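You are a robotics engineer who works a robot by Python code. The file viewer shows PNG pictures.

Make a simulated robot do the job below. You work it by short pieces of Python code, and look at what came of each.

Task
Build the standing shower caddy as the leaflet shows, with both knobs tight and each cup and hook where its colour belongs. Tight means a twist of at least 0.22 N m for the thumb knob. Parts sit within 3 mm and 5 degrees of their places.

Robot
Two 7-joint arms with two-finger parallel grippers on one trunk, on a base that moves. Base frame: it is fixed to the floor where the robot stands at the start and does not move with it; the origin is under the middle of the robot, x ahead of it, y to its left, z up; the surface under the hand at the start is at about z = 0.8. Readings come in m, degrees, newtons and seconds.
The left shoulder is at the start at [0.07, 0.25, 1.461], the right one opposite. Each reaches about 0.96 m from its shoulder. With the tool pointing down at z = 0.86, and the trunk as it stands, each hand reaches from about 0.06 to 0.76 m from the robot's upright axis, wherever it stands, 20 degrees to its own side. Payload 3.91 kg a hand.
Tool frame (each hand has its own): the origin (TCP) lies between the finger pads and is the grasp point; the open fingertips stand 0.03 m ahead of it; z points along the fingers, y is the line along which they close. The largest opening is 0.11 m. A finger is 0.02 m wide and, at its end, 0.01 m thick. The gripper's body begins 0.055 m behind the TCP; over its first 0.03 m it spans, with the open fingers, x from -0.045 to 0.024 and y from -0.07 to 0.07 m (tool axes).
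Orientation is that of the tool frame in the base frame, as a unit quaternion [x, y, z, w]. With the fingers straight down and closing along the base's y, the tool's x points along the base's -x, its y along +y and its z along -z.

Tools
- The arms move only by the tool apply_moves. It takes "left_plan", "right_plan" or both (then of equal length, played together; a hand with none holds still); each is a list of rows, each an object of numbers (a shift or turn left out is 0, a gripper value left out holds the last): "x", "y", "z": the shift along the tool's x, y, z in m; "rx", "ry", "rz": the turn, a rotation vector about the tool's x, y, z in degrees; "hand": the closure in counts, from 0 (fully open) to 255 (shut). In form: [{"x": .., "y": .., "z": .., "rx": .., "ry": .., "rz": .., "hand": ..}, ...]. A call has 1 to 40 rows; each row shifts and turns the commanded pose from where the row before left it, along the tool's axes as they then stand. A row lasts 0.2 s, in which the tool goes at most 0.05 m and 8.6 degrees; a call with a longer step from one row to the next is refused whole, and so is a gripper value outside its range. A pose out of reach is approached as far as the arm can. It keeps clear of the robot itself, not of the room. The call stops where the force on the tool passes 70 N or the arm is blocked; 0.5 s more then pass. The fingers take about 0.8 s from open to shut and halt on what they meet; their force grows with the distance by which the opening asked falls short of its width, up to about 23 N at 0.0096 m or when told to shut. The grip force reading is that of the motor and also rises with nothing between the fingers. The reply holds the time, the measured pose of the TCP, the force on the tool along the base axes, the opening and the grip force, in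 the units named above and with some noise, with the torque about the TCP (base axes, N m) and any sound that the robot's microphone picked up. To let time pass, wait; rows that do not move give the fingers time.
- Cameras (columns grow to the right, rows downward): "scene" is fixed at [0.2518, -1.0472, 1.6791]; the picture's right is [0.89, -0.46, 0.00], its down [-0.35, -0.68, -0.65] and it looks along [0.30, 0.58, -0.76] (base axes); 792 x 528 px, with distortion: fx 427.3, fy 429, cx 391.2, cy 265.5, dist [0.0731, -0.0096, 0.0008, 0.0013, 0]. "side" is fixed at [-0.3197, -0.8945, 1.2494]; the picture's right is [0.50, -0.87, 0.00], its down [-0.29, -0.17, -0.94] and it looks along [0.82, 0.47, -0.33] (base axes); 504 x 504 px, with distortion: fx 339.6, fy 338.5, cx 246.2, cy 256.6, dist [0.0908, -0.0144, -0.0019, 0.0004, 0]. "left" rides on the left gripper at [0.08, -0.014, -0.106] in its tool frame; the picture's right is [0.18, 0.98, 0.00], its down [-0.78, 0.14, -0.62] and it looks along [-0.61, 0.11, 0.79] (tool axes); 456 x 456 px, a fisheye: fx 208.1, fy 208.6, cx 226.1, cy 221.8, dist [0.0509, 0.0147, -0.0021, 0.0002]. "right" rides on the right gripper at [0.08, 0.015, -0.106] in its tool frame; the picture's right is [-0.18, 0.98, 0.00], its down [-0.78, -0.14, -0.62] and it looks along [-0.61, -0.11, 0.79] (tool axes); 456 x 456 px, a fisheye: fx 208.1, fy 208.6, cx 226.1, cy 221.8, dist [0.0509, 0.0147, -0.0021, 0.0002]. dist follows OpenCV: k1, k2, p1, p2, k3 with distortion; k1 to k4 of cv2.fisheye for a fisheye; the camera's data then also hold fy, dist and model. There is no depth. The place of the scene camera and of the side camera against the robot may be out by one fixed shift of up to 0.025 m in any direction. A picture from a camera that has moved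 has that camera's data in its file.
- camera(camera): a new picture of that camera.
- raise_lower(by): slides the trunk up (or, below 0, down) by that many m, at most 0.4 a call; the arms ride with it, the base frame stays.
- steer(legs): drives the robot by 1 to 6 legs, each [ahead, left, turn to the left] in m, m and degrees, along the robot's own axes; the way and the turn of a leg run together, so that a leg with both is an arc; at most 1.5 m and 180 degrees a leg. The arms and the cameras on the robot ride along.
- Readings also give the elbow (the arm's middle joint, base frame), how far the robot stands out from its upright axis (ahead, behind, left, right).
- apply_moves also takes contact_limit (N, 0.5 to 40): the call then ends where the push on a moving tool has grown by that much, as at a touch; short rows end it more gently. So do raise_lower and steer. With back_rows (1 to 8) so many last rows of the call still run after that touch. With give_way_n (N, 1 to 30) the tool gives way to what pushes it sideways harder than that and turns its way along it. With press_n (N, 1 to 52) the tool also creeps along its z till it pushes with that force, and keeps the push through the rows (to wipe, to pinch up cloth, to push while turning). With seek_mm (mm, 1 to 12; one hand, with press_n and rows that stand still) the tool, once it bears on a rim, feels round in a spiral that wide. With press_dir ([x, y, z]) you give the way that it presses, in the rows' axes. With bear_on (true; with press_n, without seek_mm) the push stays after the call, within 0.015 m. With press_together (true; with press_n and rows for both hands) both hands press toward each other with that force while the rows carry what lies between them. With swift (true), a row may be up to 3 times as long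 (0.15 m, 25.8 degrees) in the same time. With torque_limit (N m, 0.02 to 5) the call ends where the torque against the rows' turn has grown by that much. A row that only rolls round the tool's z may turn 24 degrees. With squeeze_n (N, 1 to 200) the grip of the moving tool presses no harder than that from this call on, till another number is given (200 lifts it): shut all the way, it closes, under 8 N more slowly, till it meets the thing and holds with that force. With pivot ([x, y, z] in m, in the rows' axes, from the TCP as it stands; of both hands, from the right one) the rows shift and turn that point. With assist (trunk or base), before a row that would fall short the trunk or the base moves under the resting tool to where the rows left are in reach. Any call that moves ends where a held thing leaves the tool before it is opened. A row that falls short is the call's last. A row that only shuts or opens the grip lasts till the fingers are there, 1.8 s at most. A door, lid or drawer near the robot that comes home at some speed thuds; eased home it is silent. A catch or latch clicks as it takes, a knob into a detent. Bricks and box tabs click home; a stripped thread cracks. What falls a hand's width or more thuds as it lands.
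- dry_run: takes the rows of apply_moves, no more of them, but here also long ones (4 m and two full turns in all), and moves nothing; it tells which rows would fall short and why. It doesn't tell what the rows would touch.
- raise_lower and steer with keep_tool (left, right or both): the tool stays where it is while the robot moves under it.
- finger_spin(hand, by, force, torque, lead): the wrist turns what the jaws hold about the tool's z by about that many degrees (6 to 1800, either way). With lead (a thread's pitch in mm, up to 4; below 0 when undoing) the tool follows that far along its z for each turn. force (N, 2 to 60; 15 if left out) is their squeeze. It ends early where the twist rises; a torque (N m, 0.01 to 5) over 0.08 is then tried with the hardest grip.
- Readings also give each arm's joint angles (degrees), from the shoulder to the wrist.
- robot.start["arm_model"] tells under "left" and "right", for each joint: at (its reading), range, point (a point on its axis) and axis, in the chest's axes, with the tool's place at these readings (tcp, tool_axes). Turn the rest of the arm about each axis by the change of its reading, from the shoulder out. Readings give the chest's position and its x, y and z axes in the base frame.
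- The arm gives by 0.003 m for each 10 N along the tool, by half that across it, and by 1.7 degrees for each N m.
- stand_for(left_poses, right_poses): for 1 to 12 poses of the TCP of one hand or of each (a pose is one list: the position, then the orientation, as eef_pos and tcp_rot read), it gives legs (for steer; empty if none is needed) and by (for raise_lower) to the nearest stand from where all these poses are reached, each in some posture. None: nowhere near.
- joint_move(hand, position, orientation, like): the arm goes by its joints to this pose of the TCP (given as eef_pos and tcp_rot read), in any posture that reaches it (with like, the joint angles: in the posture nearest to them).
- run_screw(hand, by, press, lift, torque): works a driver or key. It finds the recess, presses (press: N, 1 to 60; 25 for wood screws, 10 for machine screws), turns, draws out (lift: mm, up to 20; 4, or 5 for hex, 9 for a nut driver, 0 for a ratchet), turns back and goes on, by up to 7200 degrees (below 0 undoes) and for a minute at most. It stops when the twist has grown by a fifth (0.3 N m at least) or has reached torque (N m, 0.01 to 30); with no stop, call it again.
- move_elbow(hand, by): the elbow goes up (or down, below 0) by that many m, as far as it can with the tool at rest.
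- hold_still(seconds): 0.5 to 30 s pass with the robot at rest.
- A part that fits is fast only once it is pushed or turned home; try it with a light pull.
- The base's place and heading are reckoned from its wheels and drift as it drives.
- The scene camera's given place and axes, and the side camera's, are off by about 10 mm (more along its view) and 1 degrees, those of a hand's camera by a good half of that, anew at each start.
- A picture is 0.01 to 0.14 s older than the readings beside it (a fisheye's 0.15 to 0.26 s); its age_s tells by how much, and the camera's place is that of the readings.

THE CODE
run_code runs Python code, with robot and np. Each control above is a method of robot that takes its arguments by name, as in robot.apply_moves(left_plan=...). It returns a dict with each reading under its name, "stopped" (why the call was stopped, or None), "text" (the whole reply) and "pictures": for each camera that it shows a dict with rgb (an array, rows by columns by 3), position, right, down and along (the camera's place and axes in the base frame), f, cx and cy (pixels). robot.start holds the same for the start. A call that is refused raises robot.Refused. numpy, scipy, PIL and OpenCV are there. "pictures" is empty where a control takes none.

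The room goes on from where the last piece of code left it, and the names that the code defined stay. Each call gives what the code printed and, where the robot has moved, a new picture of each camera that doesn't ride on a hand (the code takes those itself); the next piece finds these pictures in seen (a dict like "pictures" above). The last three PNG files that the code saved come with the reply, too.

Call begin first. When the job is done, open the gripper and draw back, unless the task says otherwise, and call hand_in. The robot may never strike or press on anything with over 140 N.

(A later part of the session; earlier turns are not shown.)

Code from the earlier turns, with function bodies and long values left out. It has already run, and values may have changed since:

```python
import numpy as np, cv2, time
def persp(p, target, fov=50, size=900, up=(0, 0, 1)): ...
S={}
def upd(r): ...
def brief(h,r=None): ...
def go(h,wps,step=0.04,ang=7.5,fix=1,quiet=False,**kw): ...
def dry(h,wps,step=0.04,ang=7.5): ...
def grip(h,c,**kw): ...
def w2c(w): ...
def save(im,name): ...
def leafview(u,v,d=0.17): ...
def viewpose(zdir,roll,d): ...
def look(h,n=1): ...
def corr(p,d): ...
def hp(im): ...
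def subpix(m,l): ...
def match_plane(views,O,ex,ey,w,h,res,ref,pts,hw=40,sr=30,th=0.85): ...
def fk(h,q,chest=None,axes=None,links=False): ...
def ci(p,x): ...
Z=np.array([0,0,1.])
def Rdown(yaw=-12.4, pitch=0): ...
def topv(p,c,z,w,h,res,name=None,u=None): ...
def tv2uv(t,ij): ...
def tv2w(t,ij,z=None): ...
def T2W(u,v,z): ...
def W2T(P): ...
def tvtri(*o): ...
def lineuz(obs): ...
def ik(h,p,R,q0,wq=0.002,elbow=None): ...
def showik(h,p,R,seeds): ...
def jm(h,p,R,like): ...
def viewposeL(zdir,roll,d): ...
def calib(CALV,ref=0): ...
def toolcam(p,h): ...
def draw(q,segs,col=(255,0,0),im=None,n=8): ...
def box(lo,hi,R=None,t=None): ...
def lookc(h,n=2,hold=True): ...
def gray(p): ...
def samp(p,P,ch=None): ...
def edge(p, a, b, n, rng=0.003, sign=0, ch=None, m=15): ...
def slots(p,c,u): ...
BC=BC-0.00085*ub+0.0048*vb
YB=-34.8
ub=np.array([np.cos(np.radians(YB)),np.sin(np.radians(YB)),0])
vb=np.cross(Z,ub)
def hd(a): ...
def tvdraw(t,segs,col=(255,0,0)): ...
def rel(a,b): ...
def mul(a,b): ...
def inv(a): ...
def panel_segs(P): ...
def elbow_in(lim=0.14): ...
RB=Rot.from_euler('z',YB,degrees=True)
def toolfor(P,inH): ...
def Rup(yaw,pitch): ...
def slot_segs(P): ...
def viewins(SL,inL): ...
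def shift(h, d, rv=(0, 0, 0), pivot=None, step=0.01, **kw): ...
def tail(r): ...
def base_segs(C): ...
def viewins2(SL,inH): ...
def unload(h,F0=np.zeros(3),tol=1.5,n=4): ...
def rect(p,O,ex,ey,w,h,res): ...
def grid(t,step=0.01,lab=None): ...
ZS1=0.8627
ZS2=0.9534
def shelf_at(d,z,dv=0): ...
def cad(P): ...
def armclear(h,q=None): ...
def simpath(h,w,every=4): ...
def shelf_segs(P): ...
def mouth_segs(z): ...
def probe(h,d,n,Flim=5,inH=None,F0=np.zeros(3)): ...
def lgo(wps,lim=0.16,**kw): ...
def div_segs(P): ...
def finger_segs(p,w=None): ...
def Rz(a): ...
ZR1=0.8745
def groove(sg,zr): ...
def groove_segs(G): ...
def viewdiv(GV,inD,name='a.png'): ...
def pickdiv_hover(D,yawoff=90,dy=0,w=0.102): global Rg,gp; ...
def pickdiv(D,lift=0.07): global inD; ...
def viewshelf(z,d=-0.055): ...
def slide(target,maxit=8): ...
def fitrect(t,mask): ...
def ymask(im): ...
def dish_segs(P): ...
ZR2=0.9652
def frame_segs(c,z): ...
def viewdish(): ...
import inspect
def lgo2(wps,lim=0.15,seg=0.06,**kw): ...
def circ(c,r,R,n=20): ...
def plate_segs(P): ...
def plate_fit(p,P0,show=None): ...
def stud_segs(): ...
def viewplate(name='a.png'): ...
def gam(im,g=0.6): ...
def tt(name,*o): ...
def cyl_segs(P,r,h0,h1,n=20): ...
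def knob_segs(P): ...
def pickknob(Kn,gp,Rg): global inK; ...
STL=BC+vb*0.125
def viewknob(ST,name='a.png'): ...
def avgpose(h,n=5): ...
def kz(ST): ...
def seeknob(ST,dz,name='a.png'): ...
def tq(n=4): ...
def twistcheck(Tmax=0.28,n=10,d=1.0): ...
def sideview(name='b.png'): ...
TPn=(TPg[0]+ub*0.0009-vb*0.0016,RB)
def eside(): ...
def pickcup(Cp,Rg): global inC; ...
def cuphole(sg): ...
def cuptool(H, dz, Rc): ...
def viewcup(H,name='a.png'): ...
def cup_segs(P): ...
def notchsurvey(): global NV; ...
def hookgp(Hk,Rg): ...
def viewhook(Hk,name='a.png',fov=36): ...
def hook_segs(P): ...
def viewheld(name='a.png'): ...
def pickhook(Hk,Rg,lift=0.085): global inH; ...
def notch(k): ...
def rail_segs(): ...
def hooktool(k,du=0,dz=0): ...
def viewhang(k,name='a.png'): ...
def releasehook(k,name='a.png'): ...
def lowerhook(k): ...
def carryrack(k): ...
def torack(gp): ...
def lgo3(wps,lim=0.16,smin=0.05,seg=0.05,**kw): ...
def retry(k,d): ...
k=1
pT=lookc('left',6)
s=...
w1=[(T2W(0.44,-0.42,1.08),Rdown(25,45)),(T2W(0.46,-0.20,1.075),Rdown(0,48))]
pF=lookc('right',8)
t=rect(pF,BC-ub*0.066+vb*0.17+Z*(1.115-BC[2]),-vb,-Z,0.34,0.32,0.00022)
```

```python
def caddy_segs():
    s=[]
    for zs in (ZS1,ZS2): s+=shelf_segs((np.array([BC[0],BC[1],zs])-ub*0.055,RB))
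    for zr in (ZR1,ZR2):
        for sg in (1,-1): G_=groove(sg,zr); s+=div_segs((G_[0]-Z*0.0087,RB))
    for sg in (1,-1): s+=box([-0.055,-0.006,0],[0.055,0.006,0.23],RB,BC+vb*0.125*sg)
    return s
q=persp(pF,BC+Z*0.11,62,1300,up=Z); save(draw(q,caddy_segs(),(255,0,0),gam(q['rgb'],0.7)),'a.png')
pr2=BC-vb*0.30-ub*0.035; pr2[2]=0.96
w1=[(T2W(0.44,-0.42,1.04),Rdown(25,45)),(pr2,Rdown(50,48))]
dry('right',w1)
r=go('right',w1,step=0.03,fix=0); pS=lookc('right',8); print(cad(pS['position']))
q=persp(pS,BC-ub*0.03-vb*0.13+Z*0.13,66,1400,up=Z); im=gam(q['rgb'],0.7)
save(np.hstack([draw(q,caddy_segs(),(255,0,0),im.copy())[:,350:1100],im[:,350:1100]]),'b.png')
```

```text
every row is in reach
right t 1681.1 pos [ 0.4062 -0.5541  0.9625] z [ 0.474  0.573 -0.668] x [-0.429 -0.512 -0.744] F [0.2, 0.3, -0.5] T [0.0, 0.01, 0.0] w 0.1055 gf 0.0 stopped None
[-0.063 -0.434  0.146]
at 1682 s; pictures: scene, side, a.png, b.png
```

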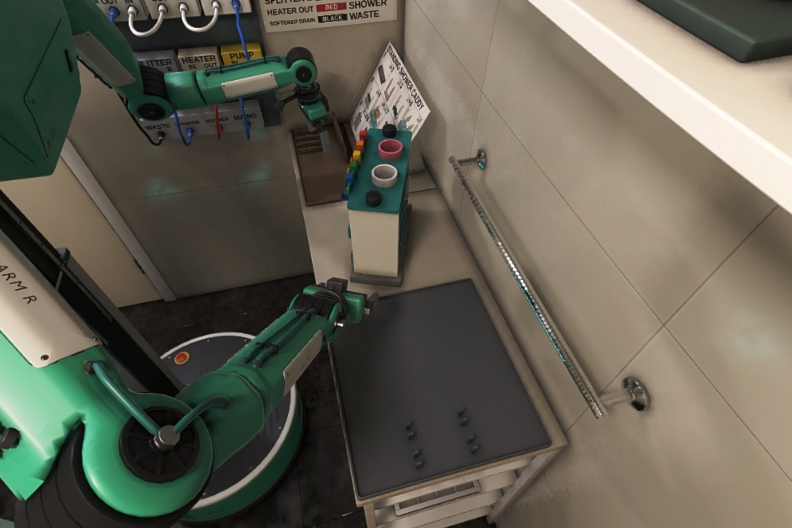

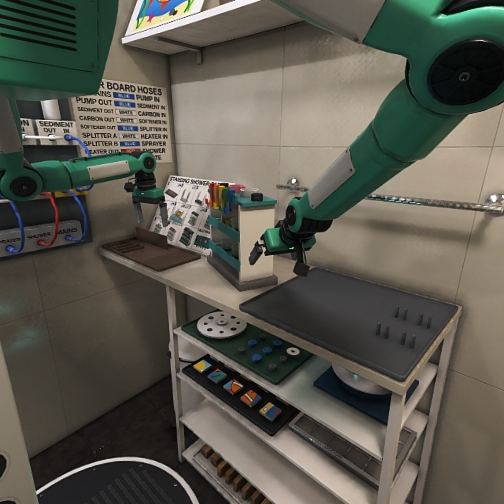

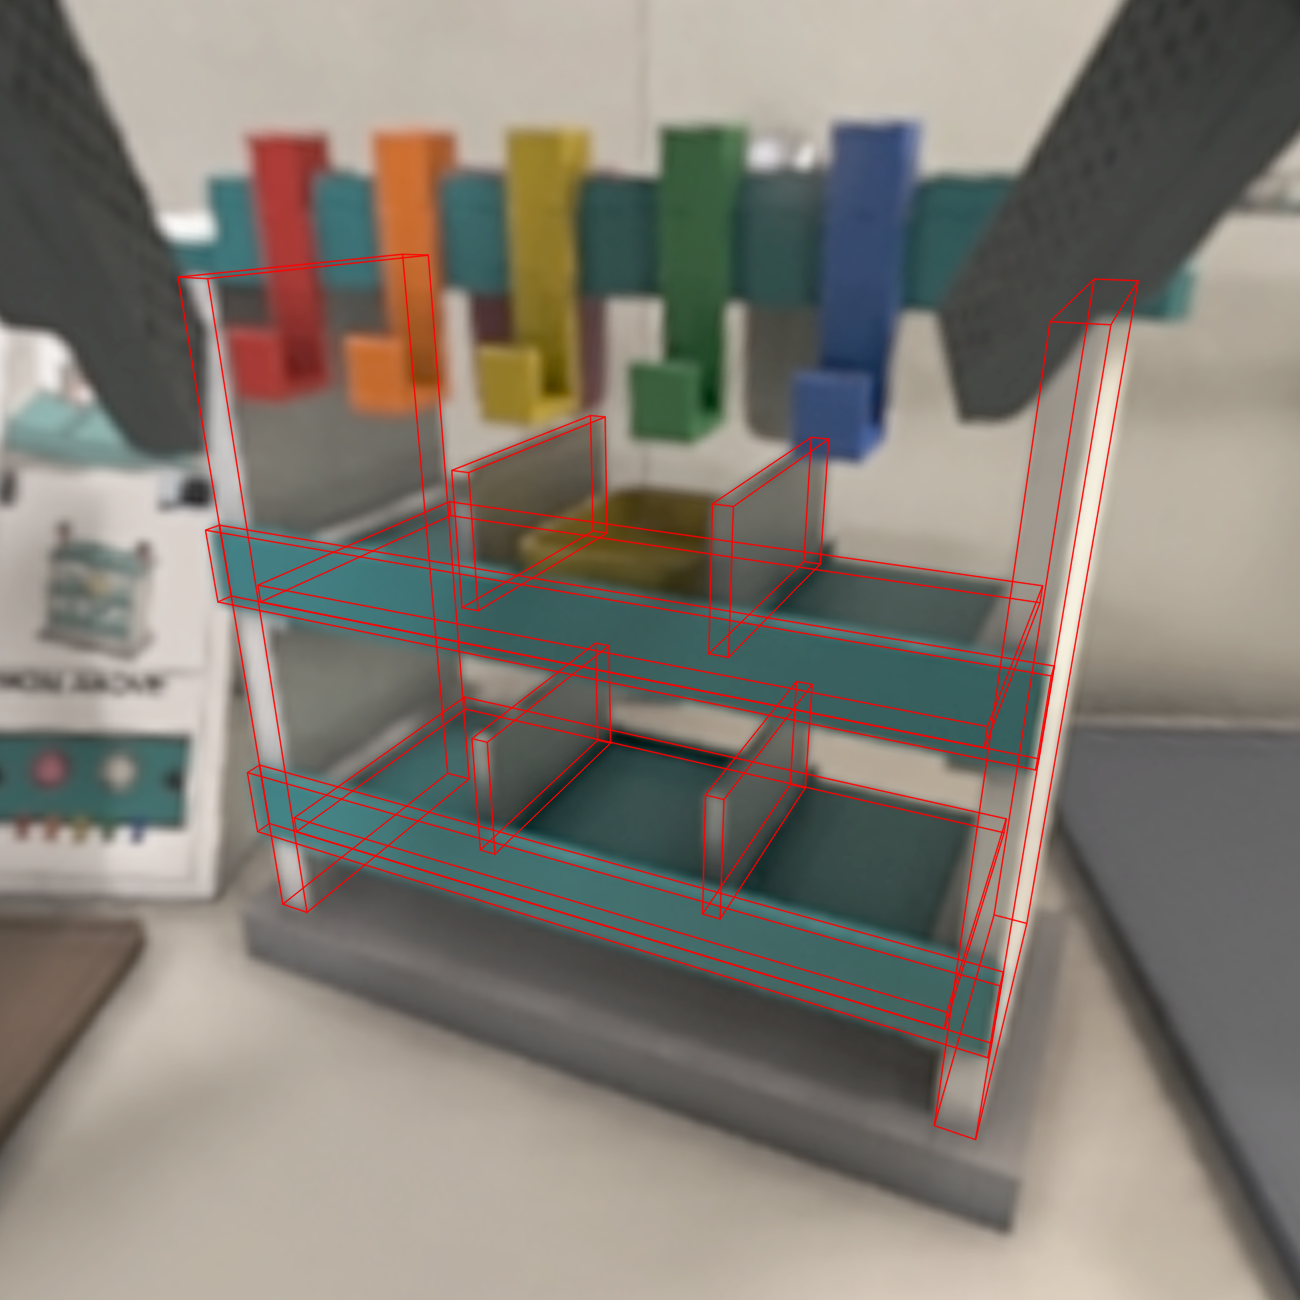

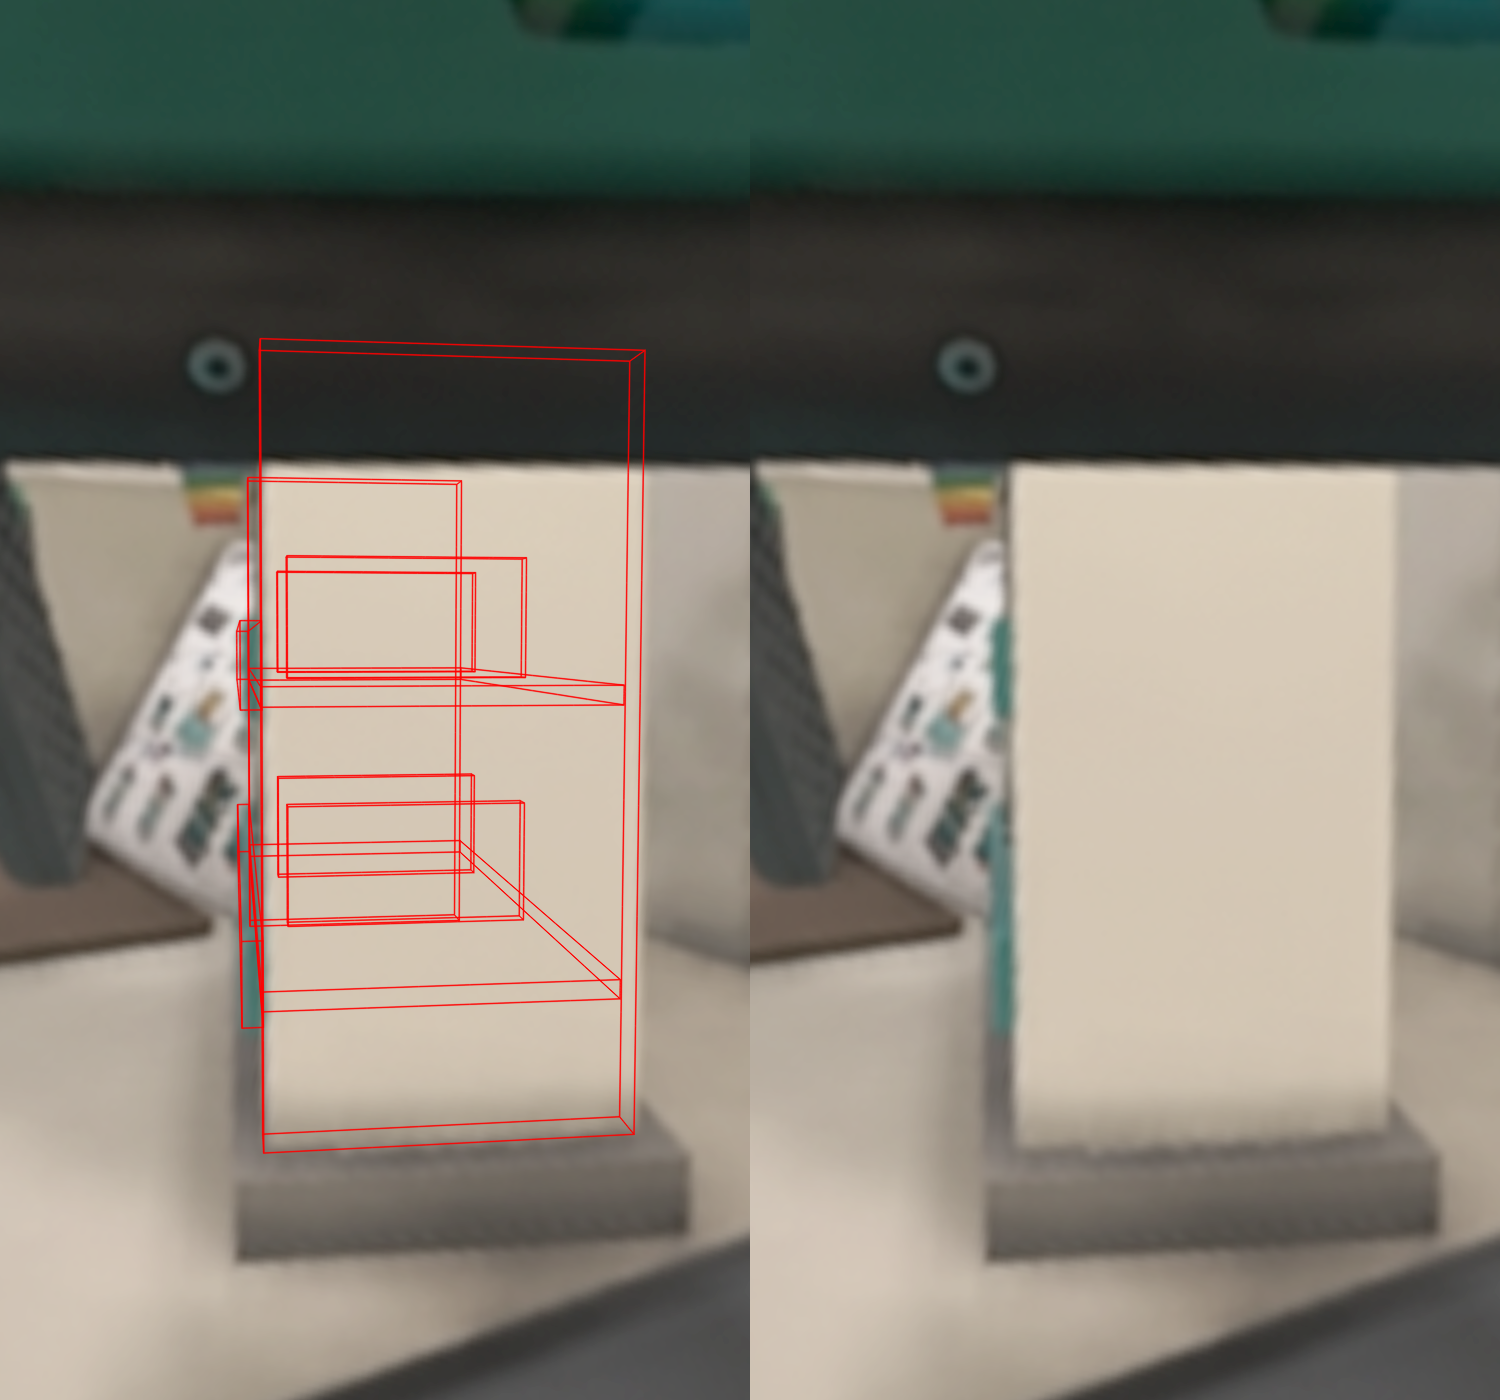

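```python
go('right',[(T2W(0.46,-0.58,1.03),Rdown(25,20))],step=0.03,fix=0)
Rk=Rdown(30)
wl=[(T2W(0.66,0.11,1.02),Rdown(0,8)),(T2W(0.70,0.06,1.15),Rdown(0,10)),(STL+Z*0.065,Rk)]
ok=lgo3(wl,lim=0.17,smin=0.07)
grip('left',w2c(0.046))
if ok:
    go('left',[(STL+Z*0.05+ub*0.0003-vb*0.0004,Rk)],step=0.01)
    seeknob(STL,-0.010)
```

```text
right t 1683.2 pos [ 0.3229 -0.6648  1.0266] z [ 0.312  0.145 -0.939] x [-0.848 -0.402 -0.344] F [-0.1, -0.5, 0.8] T [0.0, -0.01, 0.02] w 0.1055 gf 0.1 stopped None
out [0.34 0.05 1.18] 0.06 -> [0.34 0.08 1.19] 0.09
out [0.36 0.04 1.19] 0.07 -> [0.36 0.06 1.2 ] 0.09
out [0.37 0.02 1.2 ] 0.07 -> [0.37 0.04 1.21] 0.09
L [ 0.7085 -0.0743  1.1369] [41.7, 11.7, -23.4, 77.4, 25.4, -112.4, 63.3] [0.372 0.042 1.206] 0.093
left t 1695.9 pos [ 0.6763 -0.2242  1.1237] z [ 0.002  0.001 -1.   ] x [-0.865 -0.502 -0.002] F [-0.2, 0.3, -0.2] T [0.02, 0.01, 0.02] w 0.0464 gf 0.1 stopped None
at 1696 s; pictures: scene, side, a.png
```

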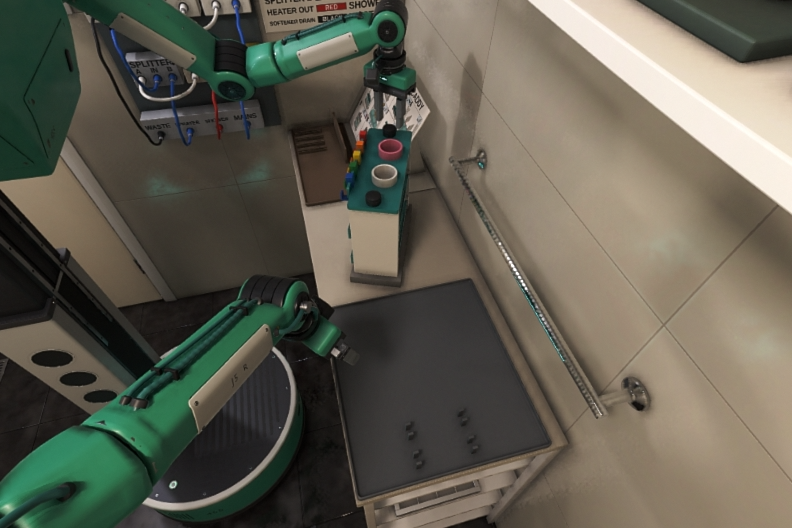

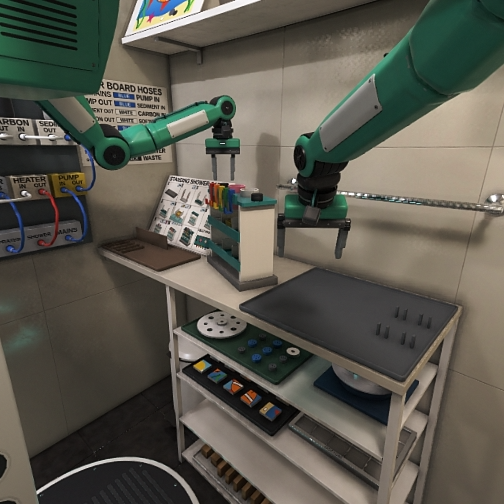

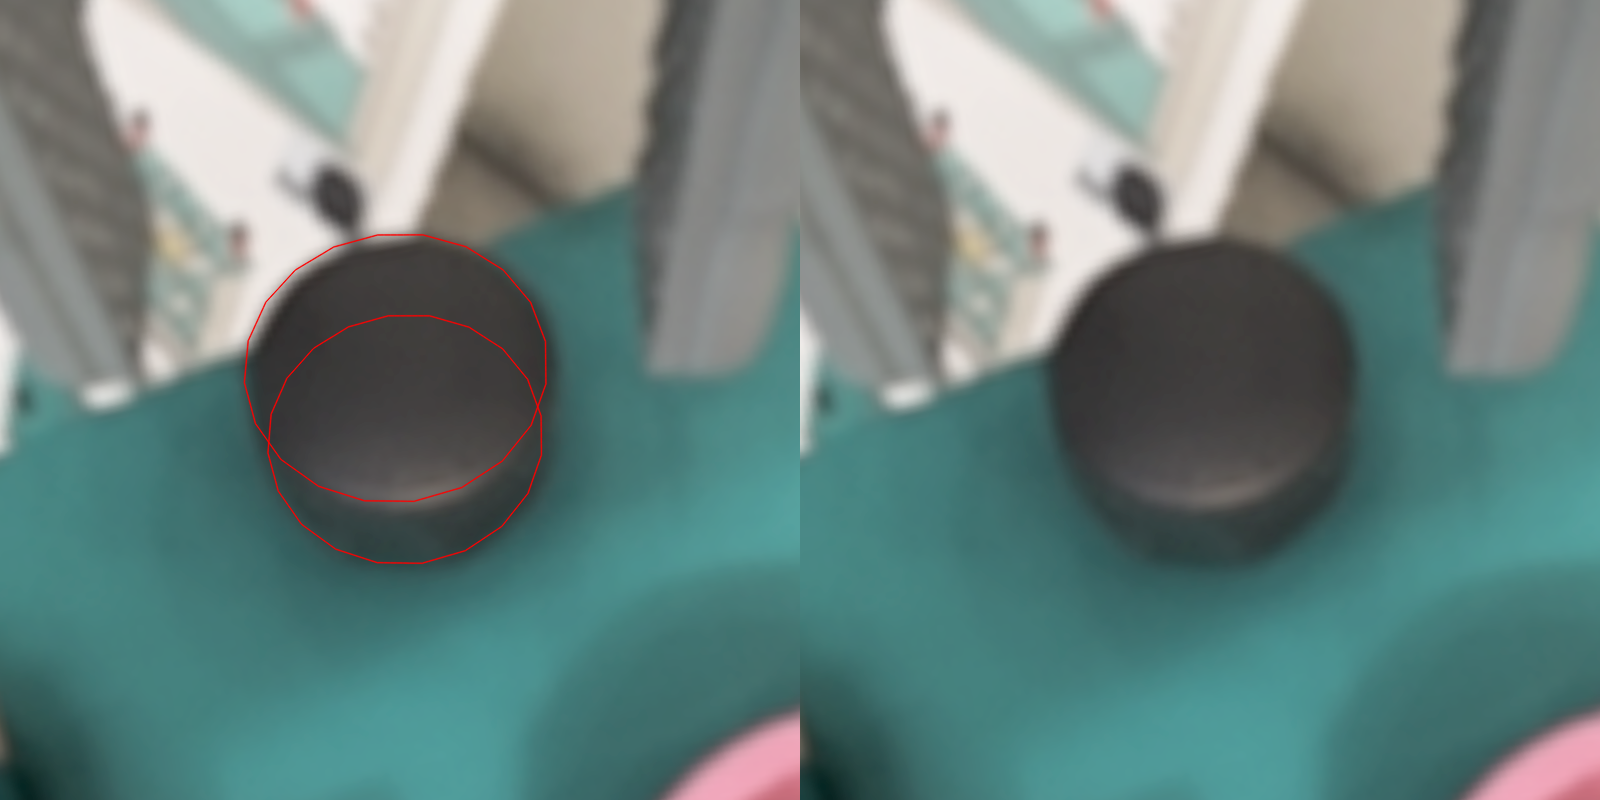

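```python
r=go('left',[(STL+Z*0.0245+ub*0.0002-vb*0.0008,Rk)],step=0.004,contact_limit=2)
if not r['stopped']:
    twistcheck(Tmax=0.26,n=6,d=0.8)
r=shift('left',Z*0.04,step=0.008,contact_limit=3); brief('left'); print(r['text'][-150:])
```

```text
left t 1698.4 pos [ 0.6756 -0.2248  1.0981] z [ 0.001 -0.004 -1.   ] x [-0.867 -0.499  0.001] F [0.7, 0.1, 0.2] T [0.01, 0.02, -0.08] w 0.0464 gf 0.0 stopped None
w 0.033 [-0.002  0.    -0.012] [-0.04  -0.005  0.005] [ 0.2  -0.26 -0.47]
0.3 [-0.014 -0.033  0.262] [-1.    2.37  1.83]
left t 1706.7 pos [ 0.6751 -0.226   1.1379] z [-0.001  0.004 -1.   ] x [-0.873 -0.488 -0.001] F [-0.5, 0.2, 0.6] T [0.04, 0.03, -0.04] w 0.0496 gf 0.1 stopped None
29, 0.402, 0.692]
chest position: [-0.0261, -0.2829, 1.4882]
chest axes: [[0.9767, -0.2146, -0.0034], [0.2146, 0.9767, 0.001], [0.0031, -0.0017, 1.0]]
at 1707 s; pictures: scene, side
```

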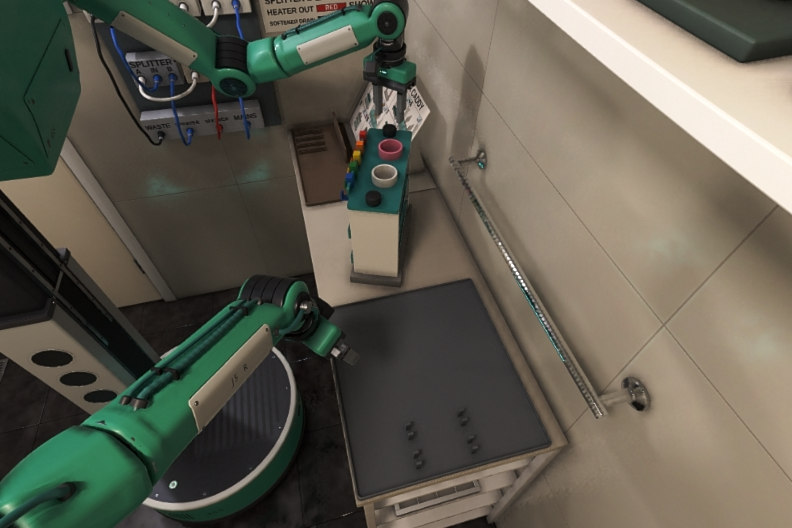

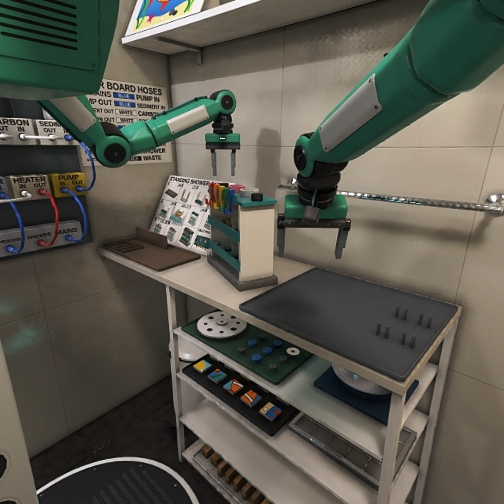

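```python
grip('left',0)
ok=lgo3([(STL+Z*0.085-vb*0.05,Rdown(10,10))],lim=0.16,smin=0.07)
pT=lookc('left',6); save(gam(persp(pT,TPn[0]+vb*0.02-ub*0.02,85,1000,up=ub)['rgb'],0.75),'b.png')
ok=lgo3([(T2W(0.69,0.07,1.15),Rdown(0,14)),(T2W(0.66,0.13,1.02),Rdown(5,10)),(T2W(0.53,0.16,0.96),Rdown(10,5))],lim=0.15,smin=0.03)
upd(robot.hold_still(seconds=2))
s1=robot.camera(camera='scene')['pictures']['scene']['rgb']; s2=robot.camera(camera='side')['pictures']['side']['rgb']
s0=robot.start['pictures']['scene']['rgb']; s02=robot.start['pictures']['side']['rgb']
up2=lambda im: cv2.resize(im,None,fx=2.4,fy=2.4,interpolation=cv2.INTER_CUBIC)
A=np.hstack([up2(s0[0:220,80:440]),up2(s1[0:220,80:440])]); B=np.hstack([up2(s02[80:480,0:360]),up2(s2[80:480,0:360])])
save(np.vstack([A,B]),'a.png'); brief('left'); brief('right')
```

```text
L [ 0.6896 -0.1202  1.1587] [40.7, 13.4, -32.2, 88.4, 24.4, -109.7, 53.2] [0.369 0.052 1.204] 0.129
in [0.31 0.18 1.22] 0.17 -> [0.31 0.11 1.18] 0.11
L [0.5304 0.1594 0.9601] [3.6, 26.2, 0.6, 92.0, 24.2, -91.1, 22.8] [0.141 0.147 1.131] 0.144
left t 1723.1 pos [0.5525 0.0417 0.9603] z [ 0.085  0.018 -0.996] x [-0.981 -0.175 -0.086] F [-0.5, -0.1, -0.2] T [0.04, 0.0, 0.0] w 0.1101 gf 0.1 stopped None
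right t 1723.1 pos [ 0.3239 -0.6648  1.0271] z [ 0.312  0.145 -0.939] x [-0.848 -0.402 -0.344] F [-0.5, -0.4, -0.5] T [-0.01, -0.03, 0.0] w 0.1055 gf 0.1 stopped None
at 1723 s; pictures: scene, side, b.png, a.png
```

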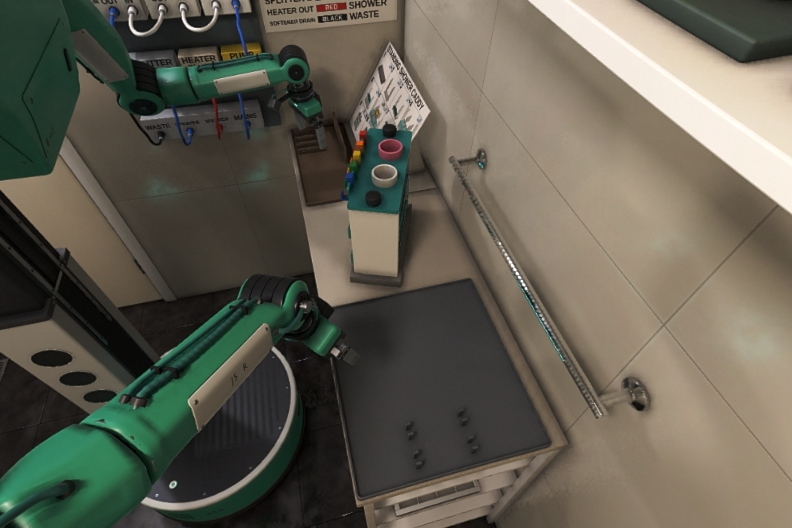

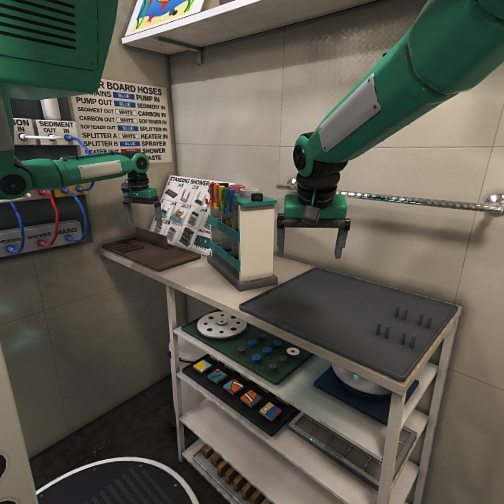

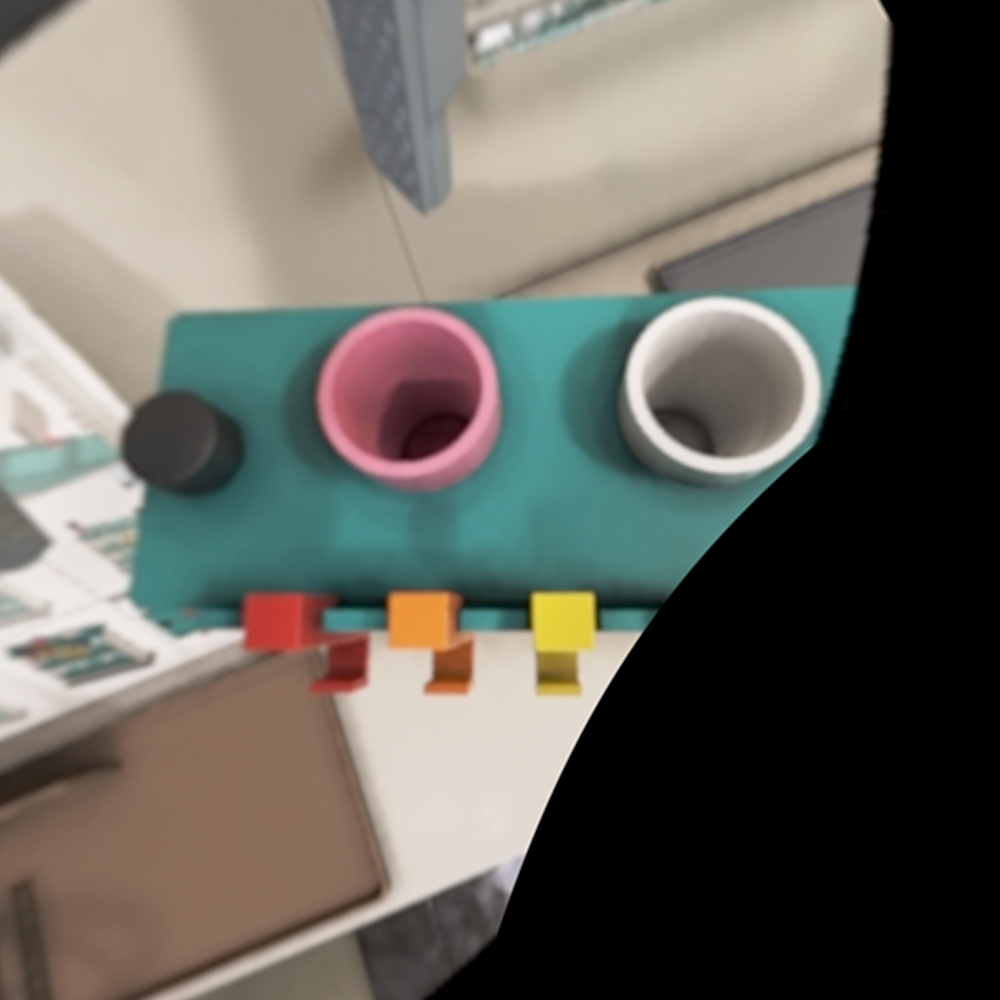

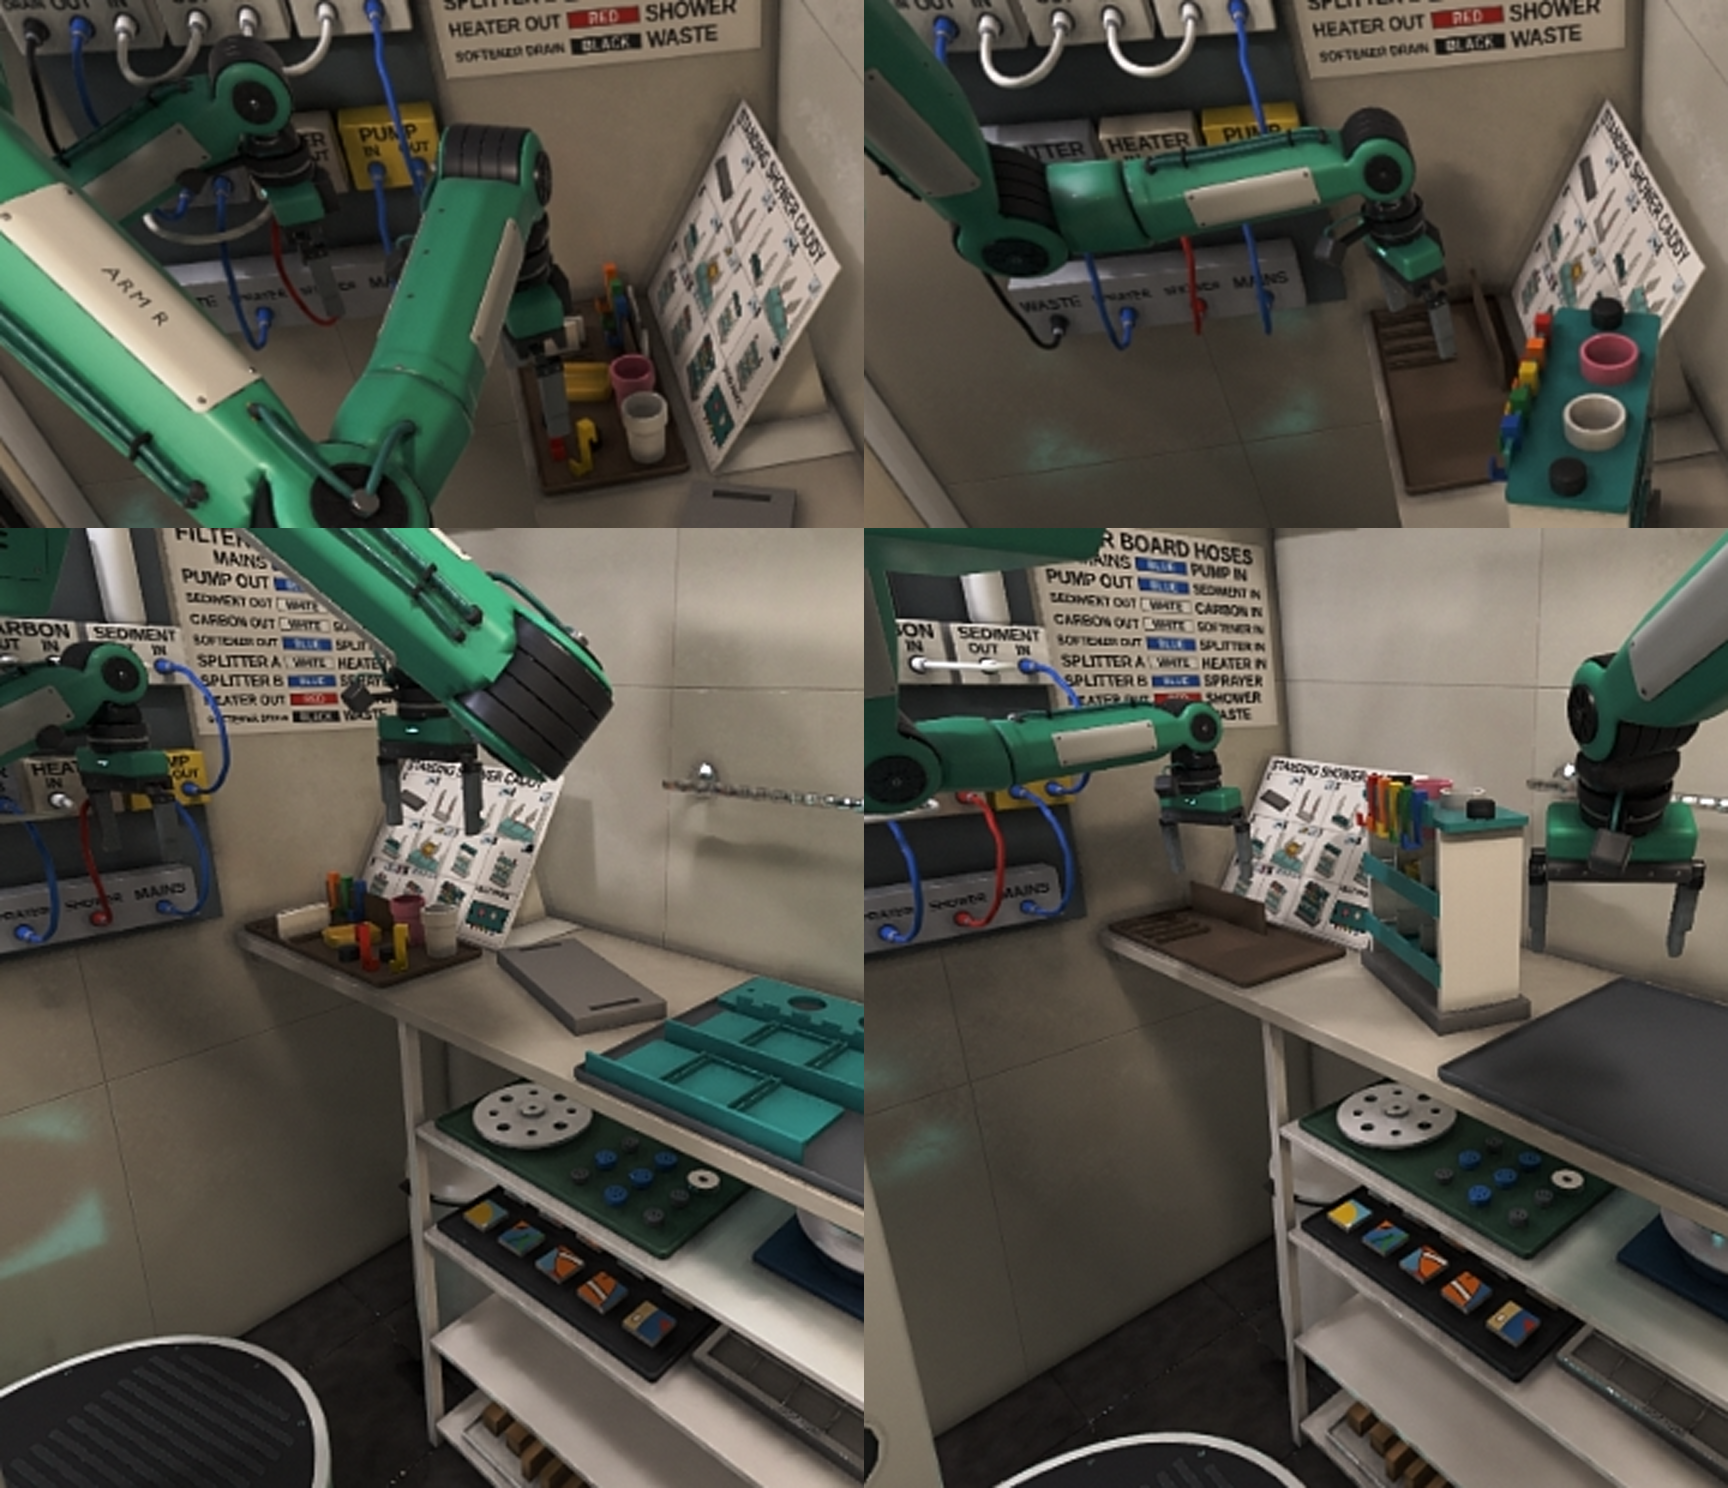

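Request:
hand_in()

```text
Handed in.
```

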